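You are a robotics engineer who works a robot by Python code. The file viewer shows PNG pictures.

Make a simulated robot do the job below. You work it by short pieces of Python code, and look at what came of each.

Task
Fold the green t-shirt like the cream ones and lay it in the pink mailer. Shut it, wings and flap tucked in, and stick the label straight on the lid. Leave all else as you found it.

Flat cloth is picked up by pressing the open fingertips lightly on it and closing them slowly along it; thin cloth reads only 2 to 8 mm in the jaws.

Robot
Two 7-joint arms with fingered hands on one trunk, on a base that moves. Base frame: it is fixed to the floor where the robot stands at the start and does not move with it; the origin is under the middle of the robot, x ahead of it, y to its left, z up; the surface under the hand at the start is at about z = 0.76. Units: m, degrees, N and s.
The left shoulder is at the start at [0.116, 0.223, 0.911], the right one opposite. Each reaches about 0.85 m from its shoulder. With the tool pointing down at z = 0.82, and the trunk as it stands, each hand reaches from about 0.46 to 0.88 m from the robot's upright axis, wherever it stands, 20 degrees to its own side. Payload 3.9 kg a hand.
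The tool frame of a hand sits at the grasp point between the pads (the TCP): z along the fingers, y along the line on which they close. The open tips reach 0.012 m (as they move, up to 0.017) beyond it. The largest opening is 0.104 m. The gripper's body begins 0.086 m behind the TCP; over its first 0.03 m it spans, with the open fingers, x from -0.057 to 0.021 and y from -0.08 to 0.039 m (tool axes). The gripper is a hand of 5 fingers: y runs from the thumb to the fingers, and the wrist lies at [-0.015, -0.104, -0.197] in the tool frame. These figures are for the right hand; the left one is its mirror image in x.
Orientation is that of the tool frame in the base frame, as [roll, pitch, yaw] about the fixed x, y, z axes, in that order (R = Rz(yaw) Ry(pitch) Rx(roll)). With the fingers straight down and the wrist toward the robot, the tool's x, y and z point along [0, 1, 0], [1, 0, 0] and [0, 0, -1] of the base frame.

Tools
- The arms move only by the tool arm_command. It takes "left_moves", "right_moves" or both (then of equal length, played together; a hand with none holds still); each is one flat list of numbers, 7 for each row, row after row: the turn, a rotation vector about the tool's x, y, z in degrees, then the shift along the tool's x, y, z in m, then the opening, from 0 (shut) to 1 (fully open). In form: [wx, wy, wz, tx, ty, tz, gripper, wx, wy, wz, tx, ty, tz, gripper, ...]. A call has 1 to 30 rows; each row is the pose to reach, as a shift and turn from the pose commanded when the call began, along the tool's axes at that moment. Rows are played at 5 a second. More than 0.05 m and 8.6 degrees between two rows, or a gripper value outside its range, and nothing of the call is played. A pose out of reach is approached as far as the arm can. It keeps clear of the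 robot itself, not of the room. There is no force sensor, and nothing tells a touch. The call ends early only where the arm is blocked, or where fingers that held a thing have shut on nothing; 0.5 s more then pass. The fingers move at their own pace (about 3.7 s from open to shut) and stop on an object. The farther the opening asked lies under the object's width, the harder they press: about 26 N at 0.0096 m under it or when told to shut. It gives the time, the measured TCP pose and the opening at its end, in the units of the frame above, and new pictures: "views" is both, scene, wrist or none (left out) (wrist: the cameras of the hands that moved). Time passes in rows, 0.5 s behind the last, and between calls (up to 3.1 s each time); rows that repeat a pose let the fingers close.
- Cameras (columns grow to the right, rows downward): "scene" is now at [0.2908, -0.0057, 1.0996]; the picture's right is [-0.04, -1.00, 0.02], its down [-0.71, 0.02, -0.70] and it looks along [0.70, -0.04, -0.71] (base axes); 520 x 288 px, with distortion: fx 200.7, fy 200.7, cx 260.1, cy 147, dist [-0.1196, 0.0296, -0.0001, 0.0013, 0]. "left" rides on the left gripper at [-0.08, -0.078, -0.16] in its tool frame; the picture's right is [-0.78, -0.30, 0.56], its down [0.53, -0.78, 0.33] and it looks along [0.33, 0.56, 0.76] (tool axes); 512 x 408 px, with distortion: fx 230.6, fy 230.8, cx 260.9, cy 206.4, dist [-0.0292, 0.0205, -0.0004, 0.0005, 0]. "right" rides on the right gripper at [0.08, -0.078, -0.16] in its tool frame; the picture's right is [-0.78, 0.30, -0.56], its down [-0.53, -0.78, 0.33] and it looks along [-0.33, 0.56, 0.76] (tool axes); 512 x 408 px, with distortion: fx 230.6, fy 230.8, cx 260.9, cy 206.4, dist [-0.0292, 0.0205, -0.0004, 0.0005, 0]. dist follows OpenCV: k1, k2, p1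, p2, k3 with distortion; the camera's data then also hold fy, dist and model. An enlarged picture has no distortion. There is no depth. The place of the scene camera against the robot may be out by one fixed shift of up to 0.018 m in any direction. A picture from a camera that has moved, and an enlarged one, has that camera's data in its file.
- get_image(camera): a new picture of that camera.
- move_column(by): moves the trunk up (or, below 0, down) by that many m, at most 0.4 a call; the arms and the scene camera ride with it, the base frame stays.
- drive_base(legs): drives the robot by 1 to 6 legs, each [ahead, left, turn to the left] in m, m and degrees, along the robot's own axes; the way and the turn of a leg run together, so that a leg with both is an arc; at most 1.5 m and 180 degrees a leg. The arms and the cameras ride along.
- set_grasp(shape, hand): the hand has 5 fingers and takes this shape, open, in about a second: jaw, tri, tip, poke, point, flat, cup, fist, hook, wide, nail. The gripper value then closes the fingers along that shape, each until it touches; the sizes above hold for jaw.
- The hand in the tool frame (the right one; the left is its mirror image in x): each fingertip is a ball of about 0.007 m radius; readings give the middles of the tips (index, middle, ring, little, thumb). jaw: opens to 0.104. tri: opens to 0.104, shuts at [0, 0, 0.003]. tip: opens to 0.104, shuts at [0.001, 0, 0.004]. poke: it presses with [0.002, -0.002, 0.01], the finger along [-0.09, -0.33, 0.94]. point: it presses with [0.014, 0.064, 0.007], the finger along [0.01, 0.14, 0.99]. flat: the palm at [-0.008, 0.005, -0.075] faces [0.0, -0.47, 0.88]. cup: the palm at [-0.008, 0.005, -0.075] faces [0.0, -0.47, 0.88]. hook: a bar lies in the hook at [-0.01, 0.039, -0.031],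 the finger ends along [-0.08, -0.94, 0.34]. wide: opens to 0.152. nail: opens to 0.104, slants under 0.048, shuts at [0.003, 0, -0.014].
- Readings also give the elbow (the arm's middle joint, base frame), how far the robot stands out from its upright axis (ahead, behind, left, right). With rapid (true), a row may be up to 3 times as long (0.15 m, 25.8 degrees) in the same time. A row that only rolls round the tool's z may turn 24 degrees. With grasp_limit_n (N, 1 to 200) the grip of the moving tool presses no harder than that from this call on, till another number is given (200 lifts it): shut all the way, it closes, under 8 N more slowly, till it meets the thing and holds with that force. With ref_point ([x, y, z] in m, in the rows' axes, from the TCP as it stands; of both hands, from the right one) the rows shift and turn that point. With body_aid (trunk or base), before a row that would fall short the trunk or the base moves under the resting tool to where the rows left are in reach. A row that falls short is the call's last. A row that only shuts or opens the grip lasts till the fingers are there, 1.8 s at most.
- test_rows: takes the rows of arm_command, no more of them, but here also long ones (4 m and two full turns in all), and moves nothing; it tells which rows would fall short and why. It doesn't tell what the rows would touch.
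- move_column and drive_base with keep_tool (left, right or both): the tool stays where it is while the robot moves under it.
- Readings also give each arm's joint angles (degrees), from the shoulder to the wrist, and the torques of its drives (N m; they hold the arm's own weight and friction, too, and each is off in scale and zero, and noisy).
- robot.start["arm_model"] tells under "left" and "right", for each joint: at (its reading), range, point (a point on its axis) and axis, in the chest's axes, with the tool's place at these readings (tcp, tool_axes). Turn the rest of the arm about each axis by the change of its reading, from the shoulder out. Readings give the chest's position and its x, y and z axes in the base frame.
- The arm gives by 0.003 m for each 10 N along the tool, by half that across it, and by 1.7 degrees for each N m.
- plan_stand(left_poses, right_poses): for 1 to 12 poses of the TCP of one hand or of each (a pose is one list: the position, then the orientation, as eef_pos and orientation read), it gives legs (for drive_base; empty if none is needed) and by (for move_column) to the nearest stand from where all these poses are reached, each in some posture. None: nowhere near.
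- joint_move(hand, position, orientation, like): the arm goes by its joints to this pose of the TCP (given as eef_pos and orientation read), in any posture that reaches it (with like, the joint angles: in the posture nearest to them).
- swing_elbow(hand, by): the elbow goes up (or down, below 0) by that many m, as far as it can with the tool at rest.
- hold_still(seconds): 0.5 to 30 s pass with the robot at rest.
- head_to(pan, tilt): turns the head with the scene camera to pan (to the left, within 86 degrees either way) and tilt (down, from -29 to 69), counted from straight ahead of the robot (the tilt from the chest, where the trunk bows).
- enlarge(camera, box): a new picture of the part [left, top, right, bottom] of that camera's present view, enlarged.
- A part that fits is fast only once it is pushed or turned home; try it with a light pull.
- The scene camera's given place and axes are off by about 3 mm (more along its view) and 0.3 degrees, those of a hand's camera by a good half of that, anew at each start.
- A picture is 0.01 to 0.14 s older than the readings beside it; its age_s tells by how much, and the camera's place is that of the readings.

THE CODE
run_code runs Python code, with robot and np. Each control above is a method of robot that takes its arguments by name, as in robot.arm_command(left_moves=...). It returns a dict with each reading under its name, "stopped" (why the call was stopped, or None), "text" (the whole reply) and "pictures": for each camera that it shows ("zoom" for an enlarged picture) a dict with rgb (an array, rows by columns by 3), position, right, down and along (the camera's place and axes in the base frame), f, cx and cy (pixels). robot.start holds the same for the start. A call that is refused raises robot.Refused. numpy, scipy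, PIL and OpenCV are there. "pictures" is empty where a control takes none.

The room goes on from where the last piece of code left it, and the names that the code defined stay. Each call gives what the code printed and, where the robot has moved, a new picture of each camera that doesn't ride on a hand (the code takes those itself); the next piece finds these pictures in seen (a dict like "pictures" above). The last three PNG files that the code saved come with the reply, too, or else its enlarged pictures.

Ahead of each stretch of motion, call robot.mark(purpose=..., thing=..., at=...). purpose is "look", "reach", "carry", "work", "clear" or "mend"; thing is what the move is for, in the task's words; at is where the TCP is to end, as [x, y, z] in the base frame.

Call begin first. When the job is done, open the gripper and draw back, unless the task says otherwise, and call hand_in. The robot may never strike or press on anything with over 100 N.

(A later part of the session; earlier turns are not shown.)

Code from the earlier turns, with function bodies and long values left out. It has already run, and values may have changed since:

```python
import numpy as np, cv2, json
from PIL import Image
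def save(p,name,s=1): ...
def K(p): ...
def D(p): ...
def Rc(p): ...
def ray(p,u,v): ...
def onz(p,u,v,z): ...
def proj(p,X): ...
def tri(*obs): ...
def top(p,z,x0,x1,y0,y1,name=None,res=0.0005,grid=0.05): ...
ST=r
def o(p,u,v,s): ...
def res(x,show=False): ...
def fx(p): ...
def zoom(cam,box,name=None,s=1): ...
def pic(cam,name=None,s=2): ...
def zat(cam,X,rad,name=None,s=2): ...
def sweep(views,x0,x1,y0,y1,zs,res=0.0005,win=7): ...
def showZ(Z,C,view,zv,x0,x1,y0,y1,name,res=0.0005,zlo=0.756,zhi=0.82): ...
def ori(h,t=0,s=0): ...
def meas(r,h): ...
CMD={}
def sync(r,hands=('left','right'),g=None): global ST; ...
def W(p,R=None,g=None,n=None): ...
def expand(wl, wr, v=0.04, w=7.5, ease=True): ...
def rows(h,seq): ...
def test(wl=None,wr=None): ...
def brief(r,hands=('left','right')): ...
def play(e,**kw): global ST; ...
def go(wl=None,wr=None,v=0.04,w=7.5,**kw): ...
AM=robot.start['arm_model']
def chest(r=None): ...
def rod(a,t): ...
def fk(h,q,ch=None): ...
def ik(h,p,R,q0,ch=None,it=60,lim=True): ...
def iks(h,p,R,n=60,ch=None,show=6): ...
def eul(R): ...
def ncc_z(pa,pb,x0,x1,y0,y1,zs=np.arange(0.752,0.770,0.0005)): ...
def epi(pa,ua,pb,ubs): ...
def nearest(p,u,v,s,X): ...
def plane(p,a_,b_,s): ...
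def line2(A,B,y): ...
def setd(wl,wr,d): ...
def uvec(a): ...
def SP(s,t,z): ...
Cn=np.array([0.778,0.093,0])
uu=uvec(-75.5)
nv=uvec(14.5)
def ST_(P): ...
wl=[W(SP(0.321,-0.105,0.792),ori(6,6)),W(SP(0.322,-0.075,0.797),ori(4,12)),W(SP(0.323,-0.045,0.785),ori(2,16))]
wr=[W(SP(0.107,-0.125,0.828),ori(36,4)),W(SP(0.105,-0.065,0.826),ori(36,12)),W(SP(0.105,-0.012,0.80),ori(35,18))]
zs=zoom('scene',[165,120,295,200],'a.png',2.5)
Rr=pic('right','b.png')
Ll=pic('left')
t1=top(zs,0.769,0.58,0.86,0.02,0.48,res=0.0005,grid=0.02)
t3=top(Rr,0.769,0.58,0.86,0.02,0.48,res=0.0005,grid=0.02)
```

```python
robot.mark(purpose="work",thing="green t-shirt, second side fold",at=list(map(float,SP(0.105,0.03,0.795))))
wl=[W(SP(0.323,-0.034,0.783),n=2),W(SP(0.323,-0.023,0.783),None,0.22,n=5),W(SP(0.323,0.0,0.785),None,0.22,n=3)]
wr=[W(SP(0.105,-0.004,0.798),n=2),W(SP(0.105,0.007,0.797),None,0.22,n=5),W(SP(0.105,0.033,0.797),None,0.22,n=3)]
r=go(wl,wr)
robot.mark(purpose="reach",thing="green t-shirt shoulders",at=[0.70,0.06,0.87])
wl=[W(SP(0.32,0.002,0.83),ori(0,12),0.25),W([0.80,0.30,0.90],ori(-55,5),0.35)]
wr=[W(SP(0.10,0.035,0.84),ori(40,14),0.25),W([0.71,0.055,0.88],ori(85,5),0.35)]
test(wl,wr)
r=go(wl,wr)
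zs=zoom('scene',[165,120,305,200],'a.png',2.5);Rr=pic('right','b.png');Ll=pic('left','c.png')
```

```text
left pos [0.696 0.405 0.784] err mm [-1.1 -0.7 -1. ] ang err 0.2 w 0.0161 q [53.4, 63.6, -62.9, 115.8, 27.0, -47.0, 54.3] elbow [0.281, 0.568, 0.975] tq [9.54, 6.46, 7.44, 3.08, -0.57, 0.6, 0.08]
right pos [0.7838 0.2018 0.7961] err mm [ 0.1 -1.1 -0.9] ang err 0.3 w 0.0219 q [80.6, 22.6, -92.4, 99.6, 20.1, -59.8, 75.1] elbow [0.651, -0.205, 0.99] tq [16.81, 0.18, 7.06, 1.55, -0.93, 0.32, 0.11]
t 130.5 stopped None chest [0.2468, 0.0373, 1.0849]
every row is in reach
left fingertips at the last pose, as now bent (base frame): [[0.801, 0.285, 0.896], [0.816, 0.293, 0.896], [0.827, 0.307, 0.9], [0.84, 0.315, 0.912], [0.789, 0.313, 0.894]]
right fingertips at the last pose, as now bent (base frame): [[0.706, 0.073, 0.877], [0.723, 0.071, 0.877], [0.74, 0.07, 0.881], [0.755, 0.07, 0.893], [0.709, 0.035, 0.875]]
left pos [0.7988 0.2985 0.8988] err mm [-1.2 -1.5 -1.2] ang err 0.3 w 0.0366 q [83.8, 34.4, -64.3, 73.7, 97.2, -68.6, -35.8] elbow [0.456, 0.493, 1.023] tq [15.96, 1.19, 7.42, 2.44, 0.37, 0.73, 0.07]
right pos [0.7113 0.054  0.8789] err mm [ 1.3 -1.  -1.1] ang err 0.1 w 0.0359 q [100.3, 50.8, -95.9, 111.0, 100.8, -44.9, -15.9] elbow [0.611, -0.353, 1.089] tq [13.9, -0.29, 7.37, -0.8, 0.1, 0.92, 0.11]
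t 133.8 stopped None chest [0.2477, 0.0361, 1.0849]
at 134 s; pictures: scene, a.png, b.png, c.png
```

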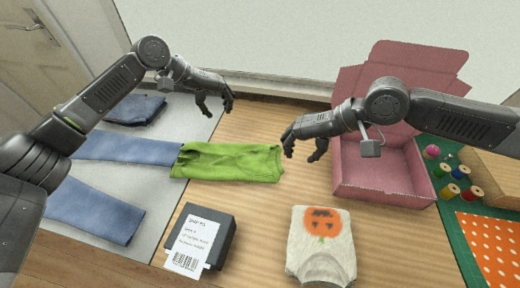

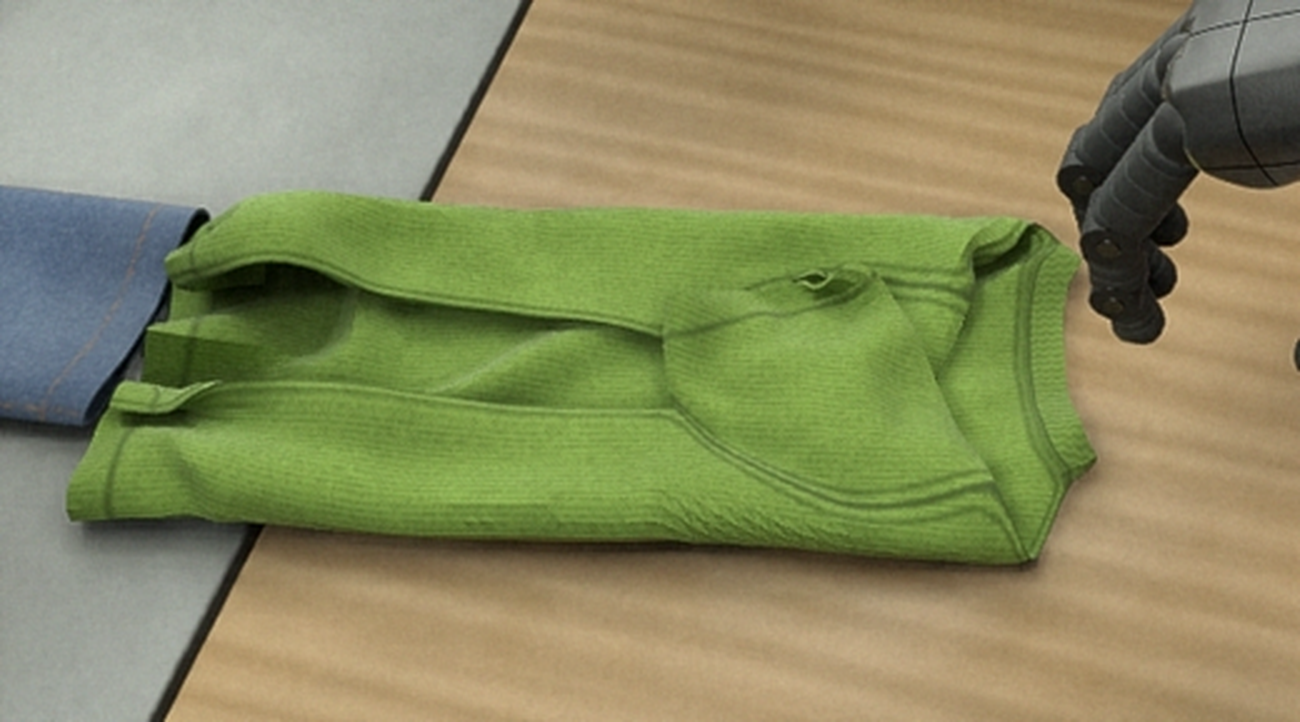

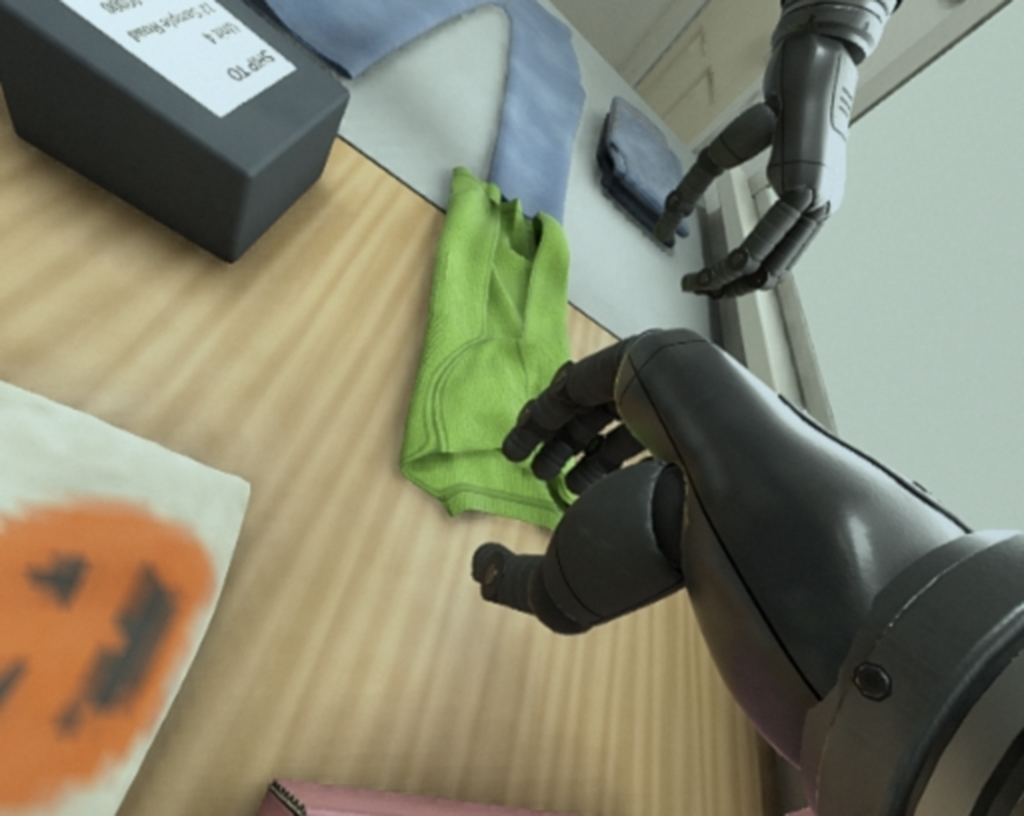

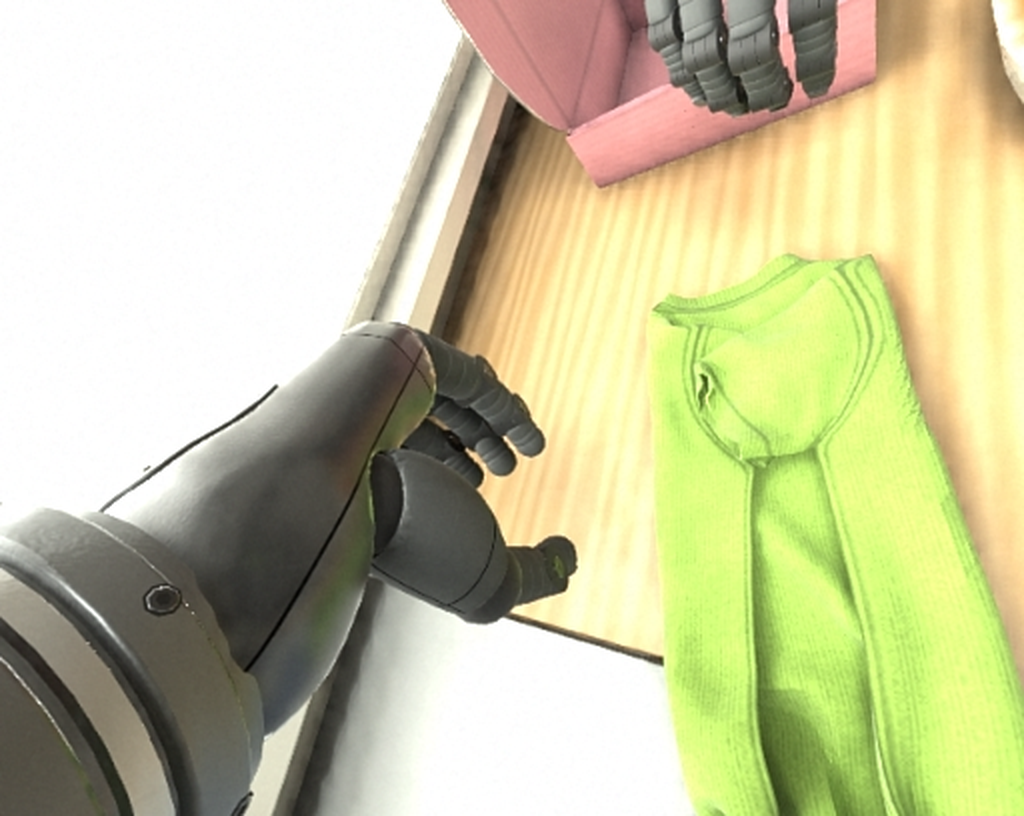

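```python
import inspect
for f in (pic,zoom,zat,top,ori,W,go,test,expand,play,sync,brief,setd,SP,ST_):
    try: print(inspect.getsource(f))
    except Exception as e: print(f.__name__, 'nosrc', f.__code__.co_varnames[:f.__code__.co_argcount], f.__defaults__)
s0=pic('scene','a',2)
print(CMD)
```

```text
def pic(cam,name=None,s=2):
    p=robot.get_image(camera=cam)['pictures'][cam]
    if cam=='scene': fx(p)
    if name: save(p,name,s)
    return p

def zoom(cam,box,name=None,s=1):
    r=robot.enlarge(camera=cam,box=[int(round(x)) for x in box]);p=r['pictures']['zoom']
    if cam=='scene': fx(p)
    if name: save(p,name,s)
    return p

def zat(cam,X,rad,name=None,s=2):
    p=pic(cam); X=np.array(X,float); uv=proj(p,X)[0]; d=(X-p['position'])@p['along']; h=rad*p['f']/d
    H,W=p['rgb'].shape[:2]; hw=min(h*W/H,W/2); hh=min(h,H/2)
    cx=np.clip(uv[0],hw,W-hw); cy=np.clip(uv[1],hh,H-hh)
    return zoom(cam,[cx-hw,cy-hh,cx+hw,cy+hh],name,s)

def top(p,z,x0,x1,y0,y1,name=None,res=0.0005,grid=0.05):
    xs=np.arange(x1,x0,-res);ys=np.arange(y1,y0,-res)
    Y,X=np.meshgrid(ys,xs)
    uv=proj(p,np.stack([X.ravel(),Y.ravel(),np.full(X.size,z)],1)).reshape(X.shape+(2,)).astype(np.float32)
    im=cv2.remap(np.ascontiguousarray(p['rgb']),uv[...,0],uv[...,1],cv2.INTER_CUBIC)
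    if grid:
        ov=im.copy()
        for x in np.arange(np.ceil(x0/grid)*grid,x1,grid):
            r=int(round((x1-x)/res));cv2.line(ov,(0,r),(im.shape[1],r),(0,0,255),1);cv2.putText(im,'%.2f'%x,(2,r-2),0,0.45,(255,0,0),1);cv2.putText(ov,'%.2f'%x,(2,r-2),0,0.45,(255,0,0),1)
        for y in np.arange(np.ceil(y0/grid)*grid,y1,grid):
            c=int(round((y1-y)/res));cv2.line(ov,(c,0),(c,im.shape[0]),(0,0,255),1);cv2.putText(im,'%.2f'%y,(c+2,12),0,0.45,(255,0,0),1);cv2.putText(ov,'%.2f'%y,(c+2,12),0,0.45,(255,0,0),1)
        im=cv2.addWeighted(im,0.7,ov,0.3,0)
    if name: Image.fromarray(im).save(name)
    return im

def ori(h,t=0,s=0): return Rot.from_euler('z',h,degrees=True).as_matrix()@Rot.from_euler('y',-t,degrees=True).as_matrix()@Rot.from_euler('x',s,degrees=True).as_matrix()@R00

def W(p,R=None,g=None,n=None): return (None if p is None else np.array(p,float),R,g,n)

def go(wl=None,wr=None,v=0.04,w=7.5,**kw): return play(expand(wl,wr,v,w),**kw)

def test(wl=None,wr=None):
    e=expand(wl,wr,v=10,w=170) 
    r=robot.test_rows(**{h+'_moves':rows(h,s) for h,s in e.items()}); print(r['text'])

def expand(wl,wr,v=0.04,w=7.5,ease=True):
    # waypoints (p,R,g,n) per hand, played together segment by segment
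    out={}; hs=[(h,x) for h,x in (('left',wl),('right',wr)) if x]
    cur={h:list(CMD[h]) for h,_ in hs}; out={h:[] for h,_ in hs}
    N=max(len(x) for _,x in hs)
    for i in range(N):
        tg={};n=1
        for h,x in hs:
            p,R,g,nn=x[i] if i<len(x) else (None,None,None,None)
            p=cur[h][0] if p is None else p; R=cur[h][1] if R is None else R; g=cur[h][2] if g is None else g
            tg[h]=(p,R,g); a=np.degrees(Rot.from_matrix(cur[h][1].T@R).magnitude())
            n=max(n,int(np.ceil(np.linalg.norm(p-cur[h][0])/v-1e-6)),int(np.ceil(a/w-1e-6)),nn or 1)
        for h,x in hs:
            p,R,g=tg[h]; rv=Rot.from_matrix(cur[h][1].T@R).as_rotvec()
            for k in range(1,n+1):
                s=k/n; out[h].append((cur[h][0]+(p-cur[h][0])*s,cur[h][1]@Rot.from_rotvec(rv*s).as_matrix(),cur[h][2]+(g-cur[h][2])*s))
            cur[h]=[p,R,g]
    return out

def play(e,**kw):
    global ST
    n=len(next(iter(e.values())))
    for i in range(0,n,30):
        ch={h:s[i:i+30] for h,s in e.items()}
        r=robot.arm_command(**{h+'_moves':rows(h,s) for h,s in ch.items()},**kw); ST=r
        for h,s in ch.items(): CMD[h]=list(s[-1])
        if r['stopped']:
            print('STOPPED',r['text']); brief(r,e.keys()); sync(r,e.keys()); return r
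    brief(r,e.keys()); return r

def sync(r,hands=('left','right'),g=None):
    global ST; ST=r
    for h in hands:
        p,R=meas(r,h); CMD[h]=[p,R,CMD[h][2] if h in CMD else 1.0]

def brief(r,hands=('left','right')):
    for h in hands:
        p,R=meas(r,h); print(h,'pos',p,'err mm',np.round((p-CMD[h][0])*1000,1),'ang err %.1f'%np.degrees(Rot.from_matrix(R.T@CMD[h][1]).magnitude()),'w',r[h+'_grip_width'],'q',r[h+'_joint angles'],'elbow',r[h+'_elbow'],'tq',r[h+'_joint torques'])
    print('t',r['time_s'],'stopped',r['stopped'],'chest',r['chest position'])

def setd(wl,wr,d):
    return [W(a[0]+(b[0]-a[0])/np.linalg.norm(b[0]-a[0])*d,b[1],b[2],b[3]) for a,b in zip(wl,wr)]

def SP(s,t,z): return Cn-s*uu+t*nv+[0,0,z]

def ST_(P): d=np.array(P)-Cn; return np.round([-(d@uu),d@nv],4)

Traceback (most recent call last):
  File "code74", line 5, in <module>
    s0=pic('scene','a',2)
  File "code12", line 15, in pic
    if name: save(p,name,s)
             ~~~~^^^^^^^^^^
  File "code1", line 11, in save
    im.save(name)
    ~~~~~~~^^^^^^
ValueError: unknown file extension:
at 134 s; pictures: none, as the robot has not moved
```

```python
s0=pic('scene','a.png',2)
zs=zat('scene',(0.74,0.22,0.765),0.19,'b.png',2)
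Rr=pic('right','c.png',2)
print(CMD)
```

```text
{'left': [array([0.8, 0.3, 0.9]), array([[ 0.8192,  0.5714,  0.05  ],
       [ 0.5736, -0.816 , -0.0714],
       [ 0.    ,  0.0872, -0.9962]]), 0.35], 'right': [array([0.71 , 0.055, 0.88 ]), array([[-0.9962,  0.0868,  0.0076],
       [ 0.0872,  0.9924,  0.0868],
       [-0.    ,  0.0872, -0.9962]]), 0.35]}
at 134 s; pictures: a.png, b.png, c.png
```

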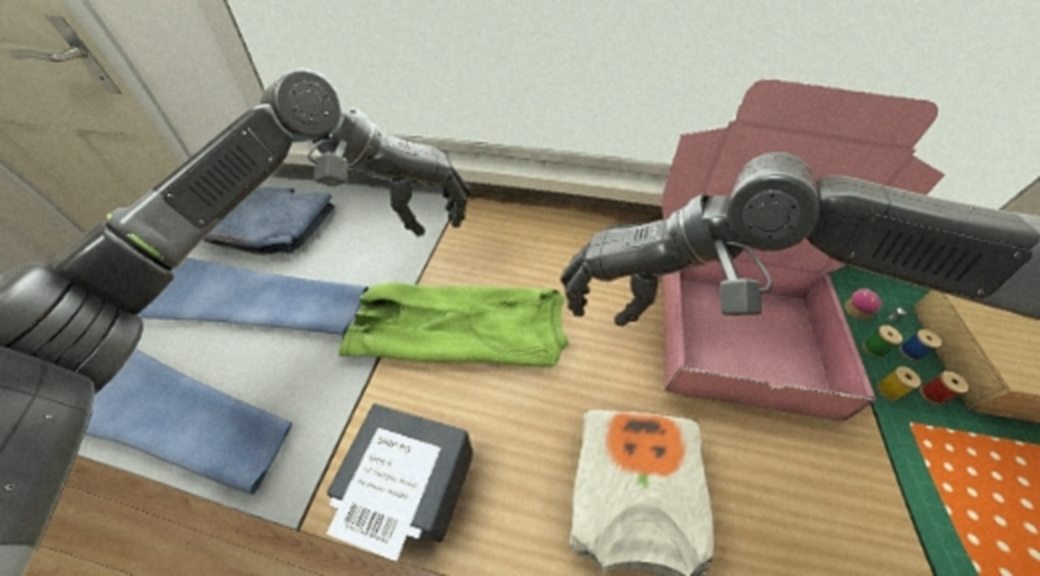

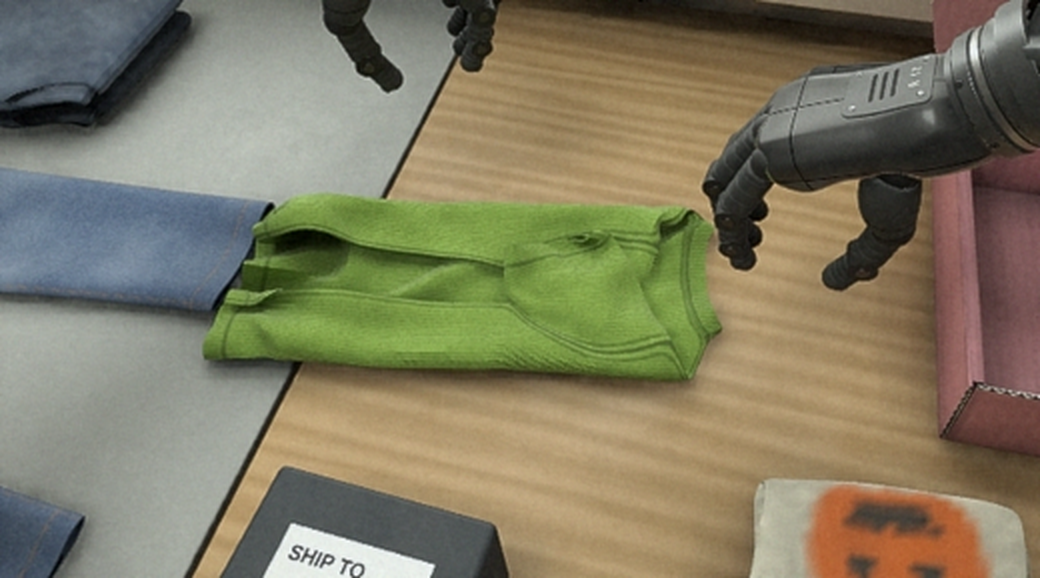

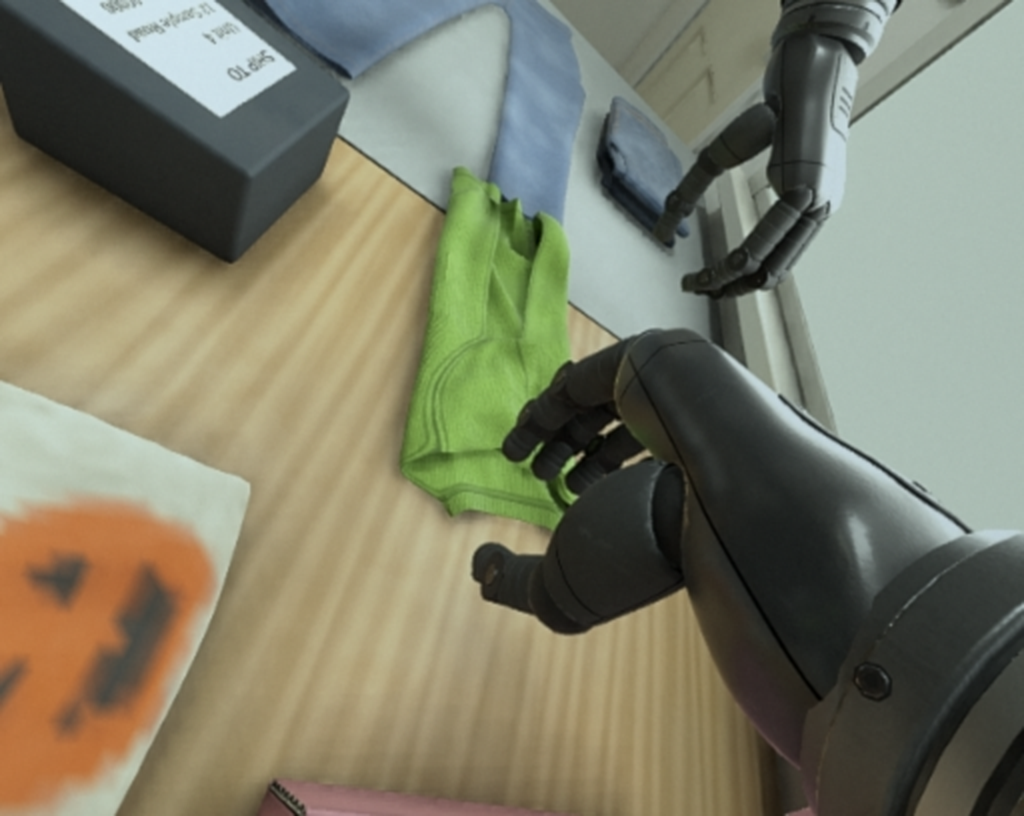

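```python
z1=zat('scene',(0.775,0.13,0.765),0.075,'a.png',2)
z2=zat('right',(0.775,0.12,0.765),0.07,'b.png',2)
top(zs,0.766,0.60,0.90,0.02,0.48,'c.png',res=0.0004)
Ll=pic('left')
print(ST['left_joint angles'],ST['right_joint angles'])
```

```text
[83.8, 34.4, -64.3, 73.7, 97.2, -68.6, -35.8] [100.3, 50.8, -95.9, 111.0, 100.8, -44.9, -15.9]
at 134 s; pictures: a.png, b.png, c.png
```

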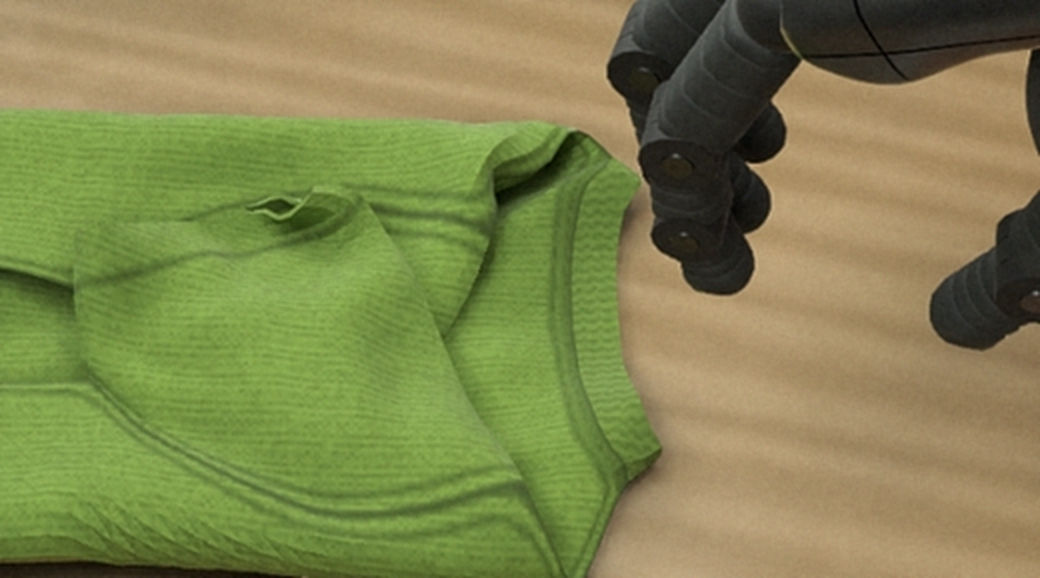

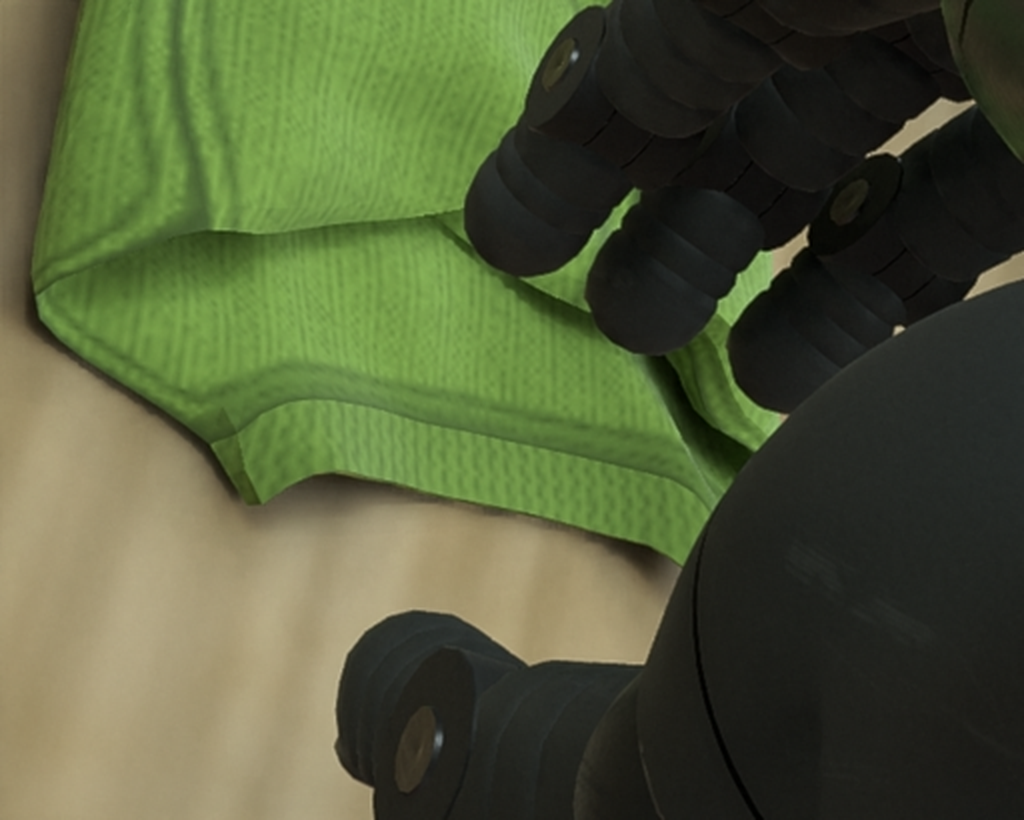

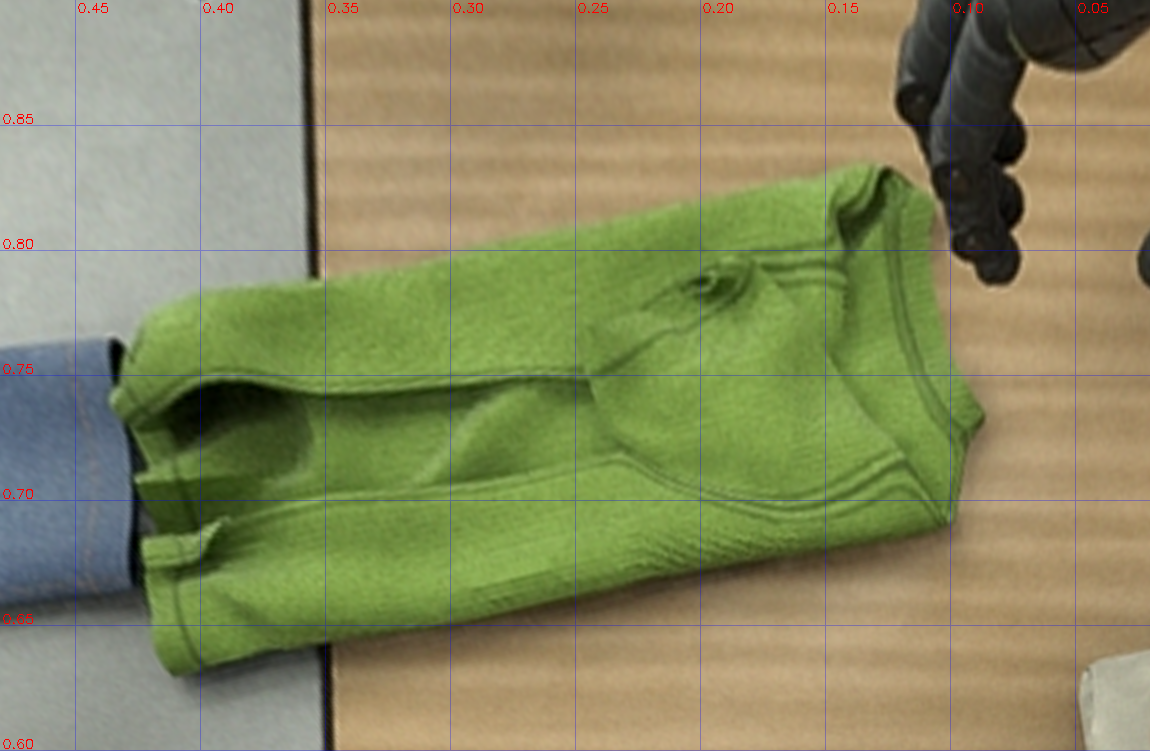

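```python
A=tri(o(z2,37,295,2),o(zs,694,378,2)); print('near sh',A)
B=tri(o(z2,255,503,2),o(z1,661,452,2)); print('near neck',B)
for nm,ob in (('near sh R',o(z2,37,295,2)),('near sh S',o(zs,694,378,2)),('near neck R',o(z2,255,503,2)),('near neck S',o(z1,661,452,2)),('far neck S',o(z1,640,180,2)),('far crease top',o(z1,572,128,2)),('hem near S',o(zs,204,357,2)),('hem near R',o(Rr,457,168,2))):
    for z in (0.763,0.77):
        P=onz(*ob,z); print(nm,z,P,ST_(P))
save(Ll,'a.png',2)
zl=zat('left',(0.79,0.12,0.765),0.07,'b.png',2)
zl2=zat('left',(0.71,0.39,0.765),0.08,'c.png',2)
```

```text
near sh (array([0.6885, 0.0971, 0.7722]), [0.0002, 0.0002])
near neck (array([0.7348, 0.0856, 0.7636]), [0.0002, 0.0002])
near sh R 0.763 [0.691  0.1018 0.763 ] [ 0.0303 -0.082 ]
near sh R 0.77 [0.6892 0.0983 0.77  ] [ 0.0274 -0.0846]
near sh S 0.763 [0.6938 0.0974 0.763 ] [ 0.0253 -0.0804]
near sh S 0.77 [0.6897 0.0971 0.77  ] [ 0.0261 -0.0845]
near neck R 0.763 [0.7348 0.0857 0.763 ] [ 0.0038 -0.0436]
near neck R 0.77 [0.7319 0.0827 0.77  ] [ 0.0016 -0.0472]
near neck S 0.763 [0.7355 0.0858 0.763 ] [ 0.0036 -0.043 ]
near neck S 0.77 [0.7307 0.0856 0.77  ] [ 0.0047 -0.0476]
far neck S 0.763 [0.8222 0.1058 0.763 ] [0.0013 0.046 ]
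far neck S 0.77 [0.8163 0.1054 0.77  ] [0.0024 0.0402]
far crease top 0.763 [0.8365 0.1275 0.763 ] [0.0188 0.0653]
far crease top 0.77 [0.8303 0.1268 0.77  ] [0.0197 0.0592]
hem near S 0.763 [0.6321 0.4138 0.763 ] [ 0.3471 -0.0609]
hem near S 0.77 [0.6289 0.4091 0.77  ] [ 0.3433 -0.0653]
hem near R 0.763 [0.6329 0.4245 0.763 ] [ 0.3573 -0.0575]
hem near R 0.77 [0.6326 0.4127 0.77  ] [ 0.3459 -0.0607]
at 134 s; pictures: a.png, b.png, c.png
```

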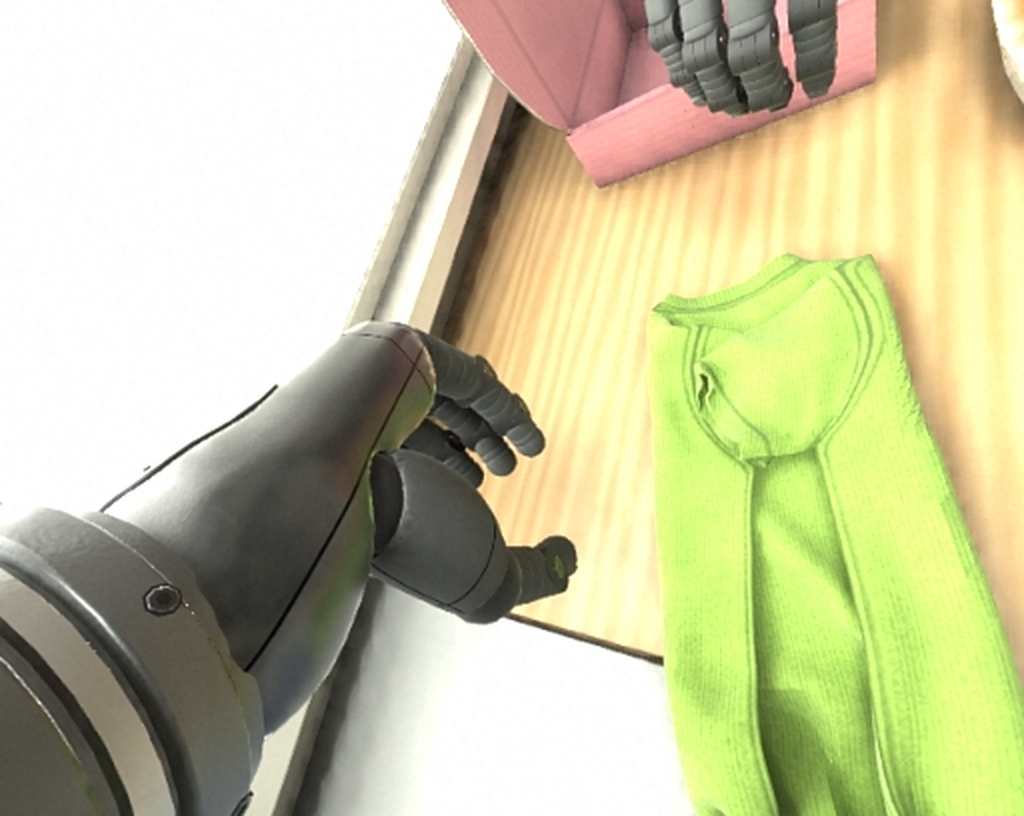

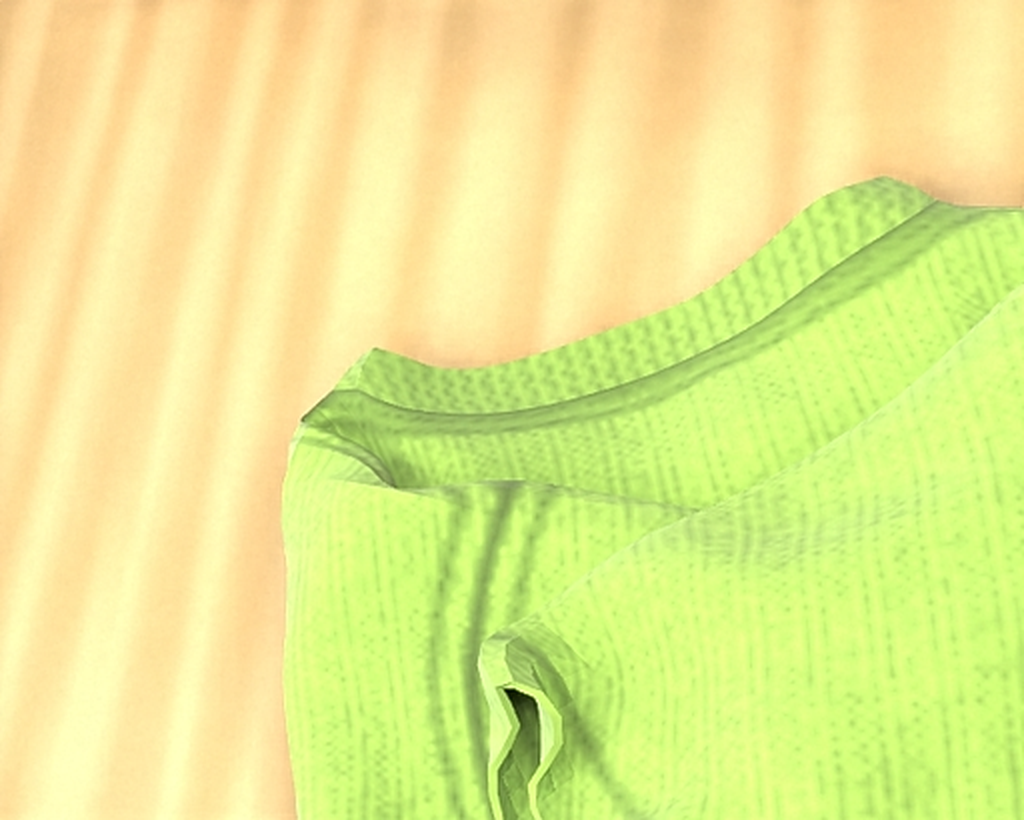

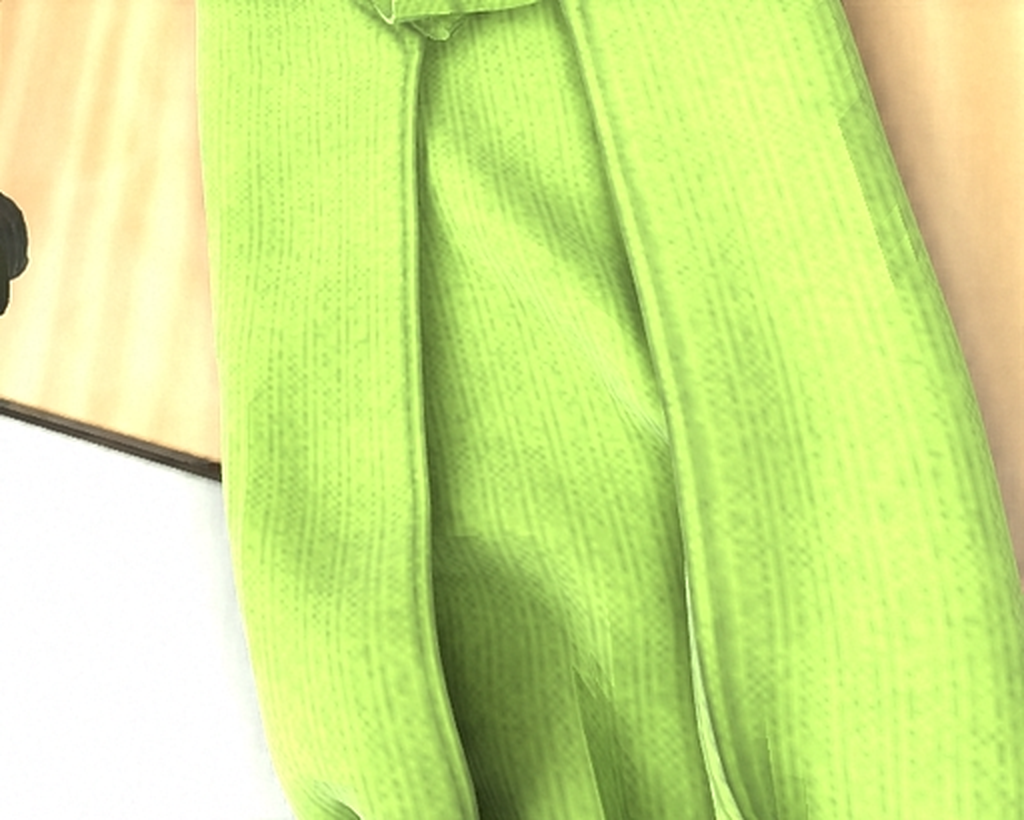

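```python
Cn=np.array([0.7654,0.0897,0]); uu=uvec(-79.2); nv=uvec(10.8)
print(uu,SP(0,0,0))
HL=-76;HR=98
wl=[W(SP(0.029,0.058,0.80),ori(HL,0),0.42),W(SP(0.029,0.058,0.772),ori(HL,0),0.42),W(SP(0.0,0.058,0.785),ori(HL,0),0),W(SP(0.03,0.058,0.84),ori(HL,0),0),W(SP(0.125,0.058,0.875),ori(HL,8),0),W(SP(0.25,0.058,0.79),ori(HL,20),0),W(SP(0.30,0.058,0.79),ori(HL,20),0)]
wr=[W(SP(0.034,-0.060,0.80),ori(HR,4),0.37),W(SP(0.034,-0.060,0.772),ori(HR,4),0.37),W(SP(0.004,-0.060,0.785),ori(HR,8),0),W(SP(0.034,-0.060,0.84),ori(HR,4),0),W(SP(0.125,-0.06,0.875),ori(HR,-5),0),W(SP(0.25,-0.06,0.79),ori(HR,-18),0),W(SP(0.30,-0.06,0.79),ori(HR,-18),0)]
test(wl,wr)
for h,ws in (('left',wl),('right',wr)):
    q=np.array(ST[h+'_joint angles'],float)
    for w in ws:
        q,e=ik(h,w[0],w[1],q); print(h,np.round(w[0],3),np.round(q),round(e,4),np.round(fk(h,q)[2][3],2))
print(AM['left']['range'],AM['right']['range'])
```

```text
[ 0.1874 -0.9823  0.    ] [0.7654 0.0897 0.    ]
right hand would fall short: row 7 (row 7: joint 2 at its end (1 is at the shoulder); short by 0.004 m and 0.0 degrees; the last pose is in reach with the trunk moved by -0.15 m; with body_aid the robot looks for a place from which the rows are in reach)
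left fingertips at the last pose, as now bent (base frame): [[0.765, 0.369, 0.794], [0.781, 0.373, 0.794], [0.798, 0.378, 0.798], [0.811, 0.383, 0.81], [0.759, 0.417, 0.777]]
right fingertips at the last pose, as now bent (base frame): [[0.641, 0.394, 0.779], [0.658, 0.396, 0.779], [0.674, 0.4, 0.781], [0.688, 0.407, 0.793], [0.655, 0.347, 0.795]]
left [0.817 0.129 0.8  ] [ 81.   7. -71.  53.  96. -68. -53.] 0.0002 [0.53 0.36 0.99]
left [0.817 0.129 0.772] [ 78.   7. -72.  50.  95. -67. -55.] 0.0 [0.53 0.35 0.98]
left [0.822 0.101 0.785] [ 80.   3. -72.  48.  95. -66. -54.] 0.0 [0.54 0.33 0.99]
left [0.817 0.13  0.84 ] [ 84.   8. -70.  55.  96. -71. -50.] 0.0001 [0.53 0.37 1.01]
left [0.799 0.223 0.875] [ 82.  23. -63.  62. 105. -75. -57.] 0.0 [0.5  0.44 1.01]
left [0.776 0.346 0.79 ] [ 70.  31. -55.  47. 116. -80. -86.] 0.0 [0.45 0.47 0.96]
left [0.766 0.395 0.79 ] [ 72.  32. -54.  39. 117. -86. -92.] 0.0002 [0.45 0.48 0.97]
right [0.7   0.112 0.8  ] [ 91.  38. -97.  99. 104. -43. -32.] 0.0 [ 0.64 -0.29  1.05]
right [0.7   0.112 0.772] [ 88.  37. -98.  98. 103. -40. -34.] 0.0 [ 0.64 -0.28  1.03]
right [0.706 0.082 0.785] [ 86.  44. -95. 100. 109. -41. -42.] 0.0001 [ 0.63 -0.32  1.03]
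right [0.7   0.112 0.84 ] [ 95.  39. -96. 101. 106. -46. -30.] 0.0 [ 0.64 -0.29  1.07]
right [0.683 0.201 0.875] [103.  19. -98.  91. 104. -53. -16.] 0.0 [ 0.66 -0.18  1.11]
right [0.66  0.324 0.79 ] [  96.  -14. -104.   55.  103.  -60.  -18.] 0.0 [ 0.62 -0.    1.07]
right [0.65  0.373 0.79 ] [ 92. -22. -98.  37.  99. -65. -24.] 0.0396 [0.59 0.04 1.05]
[[-66.0, 170.0], [-23.0, 147.0], [-147.0, 147.0], [2.0, 144.0], [-164.0, 164.0], [-115.0, 115.0], [-172.0, 172.0]] [[-66.0, 170.0], [-23.0, 147.0], [-147.0, 147.0], [2.0, 144.0], [-164.0, 164.0], [-115.0, 115.0], [-172.0, 172.0]]
at 134 s; pictures: scene
```

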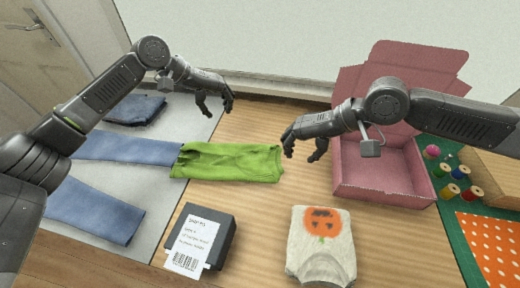

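```python
robot.mark(purpose='reach',thing='green t-shirt shoulders',at=list(SP(0.034,-0.06,0.772)))
wl=[W(SP(0.05,0.058,0.835),ori(-72,0),0.42),W(SP(0.029,0.058,0.795),ori(HL,0),0.42,2)]
wr=[W(SP(0.028,-0.060,0.83),ori(95,4),0.37),W(SP(0.034,-0.060,0.795),ori(HR,4),0.37,2)]
r=go(wl,wr)
Rr=zat('right',SP(0.034,-0.05,0.768),0.06,'a.png',2); Ll=zat('left',SP(0.03,0.05,0.768),0.06,'b.png',2); zs=zat('scene',(0.76,0.13,0.79),0.12,'c.png',2)
```

```text
left pos [0.816  0.1282 0.793 ] err mm [-0.9 -0.9 -2. ] ang err 0.2 w 0.0437 q [79.6, 7.7, -70.7, 53.7, 94.2, -68.2, -52.3] elbow [0.529, 0.361, 0.988] tq [16.95, -0.79, 6.45, 3.38, 0.51, 0.45, 0.03]
right pos [0.7012 0.1107 0.7945] err mm [ 1.1 -1.2 -0.5] ang err 0.4 w 0.0377 q [89.8, 38.1, -97.0, 99.6, 103.2, -42.3, -32.8] elbow [0.641, -0.289, 1.043] tq [16.35, 0.66, 7.28, 0.76, 0.25, 0.8, 0.11]
t 136.3 stopped None chest [0.2481, 0.0355, 1.0854]
at 136 s; pictures: scene, a.png, b.png, c.png
```

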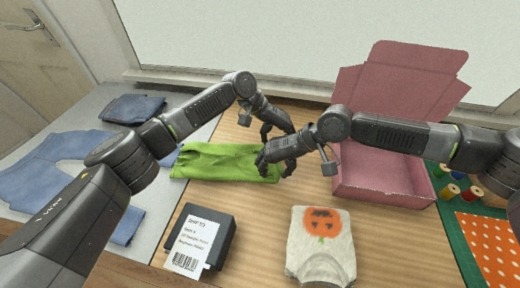

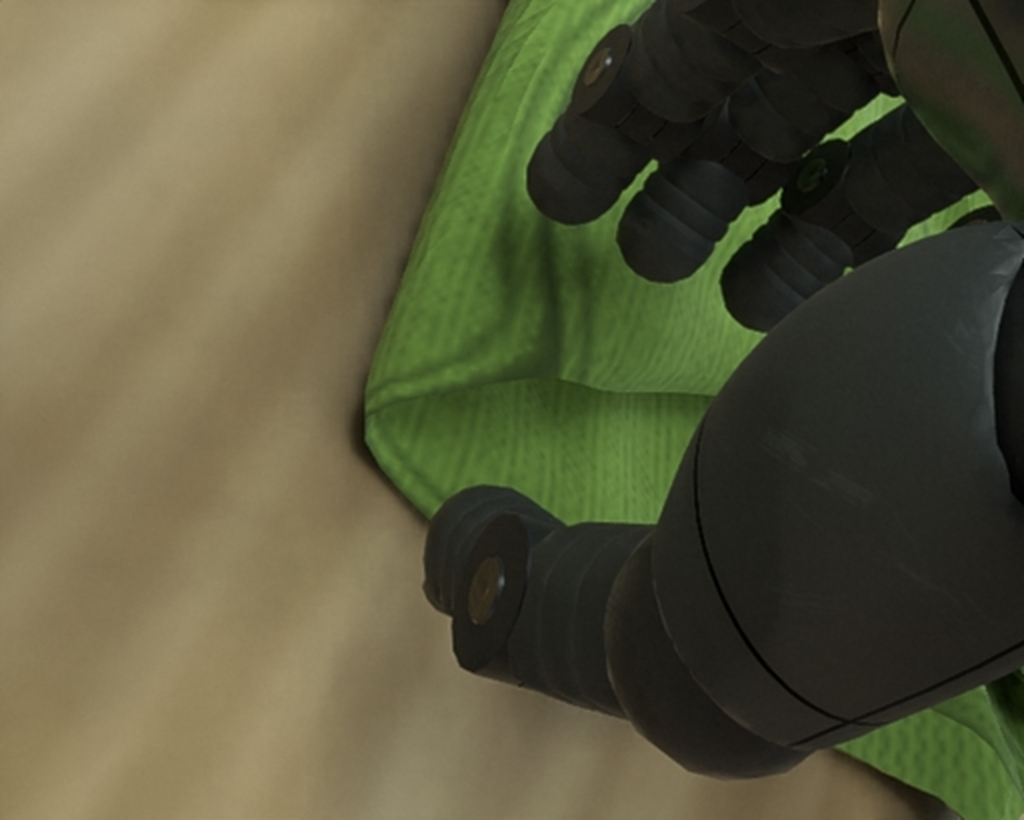

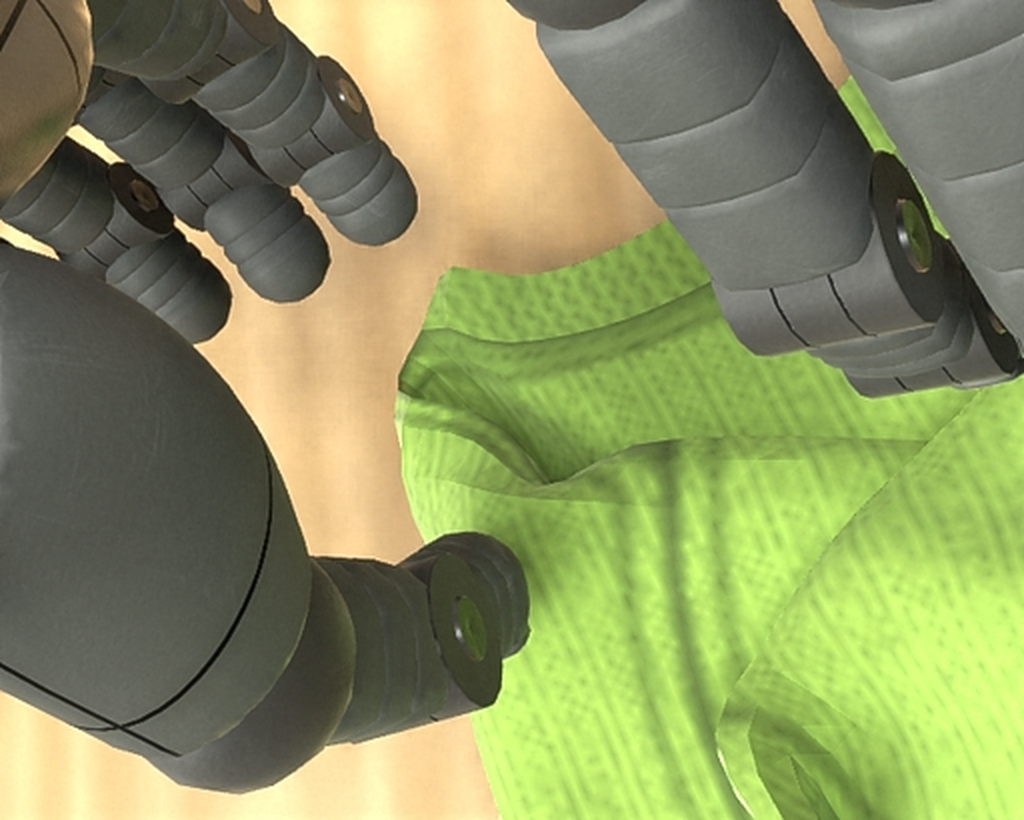

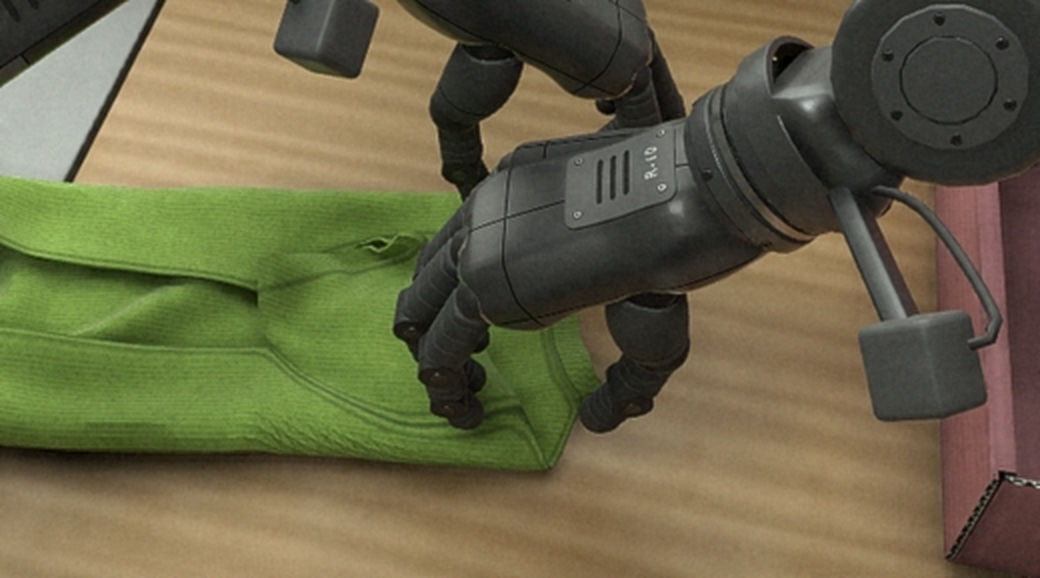

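```python
robot.mark(purpose='reach',thing='green t-shirt shoulders',at=list(SP(0.034,-0.06,0.772)))
wl=[W(SP(0.029,0.052,0.7735),ori(HL,-2),0.42,3),W(SP(0.027,0.052,0.773),ori(HL,-2),0.0,10),W(None,None,0,2)]
wr=[W(SP(0.033,-0.061,0.7722),ori(HR,4),0.37,3),W(SP(0.033,-0.061,0.772),ori(HR,9),0.0,10),W(None,None,0,2)]
r=go(wl,wr)
robot.mark(purpose='work',thing='green t-shirt: fold in half',at=list(SP(-0.008,-0.061,0.79)))
r=go([W(SP(-0.014,0.052,0.79),ori(HL,-2),0,4)],[W(SP(-0.008,-0.061,0.79),ori(HR,6),0,4)])
Rr=zat('right',SP(0.0,-0.05,0.78),0.06,'a.png',2); Ll=zat('left',SP(0.0,0.05,0.78),0.06,'b.png',2); zs=zat('scene',(0.74,0.22,0.765),0.19,'c.png',2)
```

```text
left pos [0.81   0.1256 0.7729] err mm [-1.4 -0.4 -0.1] ang err 0.3 w 0.0048 q [78.1, 7.5, -72.0, 54.5, 92.1, -66.9, -51.4] elbow [0.526, 0.359, 0.979] tq [15.2, -1.23, 5.23, 3.01, 0.16, 0.34, 0.08]
right pos [0.7012 0.1094 0.7734] err mm [ 1.9 -1.3  1.4] ang err 0.3 w 0.0041 q [83.6, 40.1, -94.4, 98.5, 105.5, -38.4, -40.2] elbow [0.632, -0.3, 1.017] tq [13.87, 1.54, 5.37, 0.78, -0.03, 0.14, 0.15]
t 139.7 stopped None chest [0.2472, 0.0352, 1.0855]
left pos [0.8175 0.0847 0.7879] err mm [-1.6 -1.  -2.1] ang err 0.1 w 0.0 q [80.1, 1.4, -71.9, 50.2, 91.2, -67.4, -49.2] elbow [0.539, 0.327, 0.989] tq [17.4, -1.14, 6.03, 3.52, 0.36, 0.47, 0.11]
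right pos [0.7082 0.0688 0.7893] err mm [ 1.2 -1.6 -0.7] ang err 0.1 w 0.0012 q [87.1, 45.3, -95.0, 101.3, 107.2, -42.9, -40.9] elbow [0.623, -0.326, 1.035] tq [15.14, 0.95, 7.21, 0.52, 0.44, 0.69, 0.12]
t 141.3 stopped None chest [0.2483, 0.0352, 1.0851]
at 141 s; pictures: scene, a.png, b.png, c.png
```

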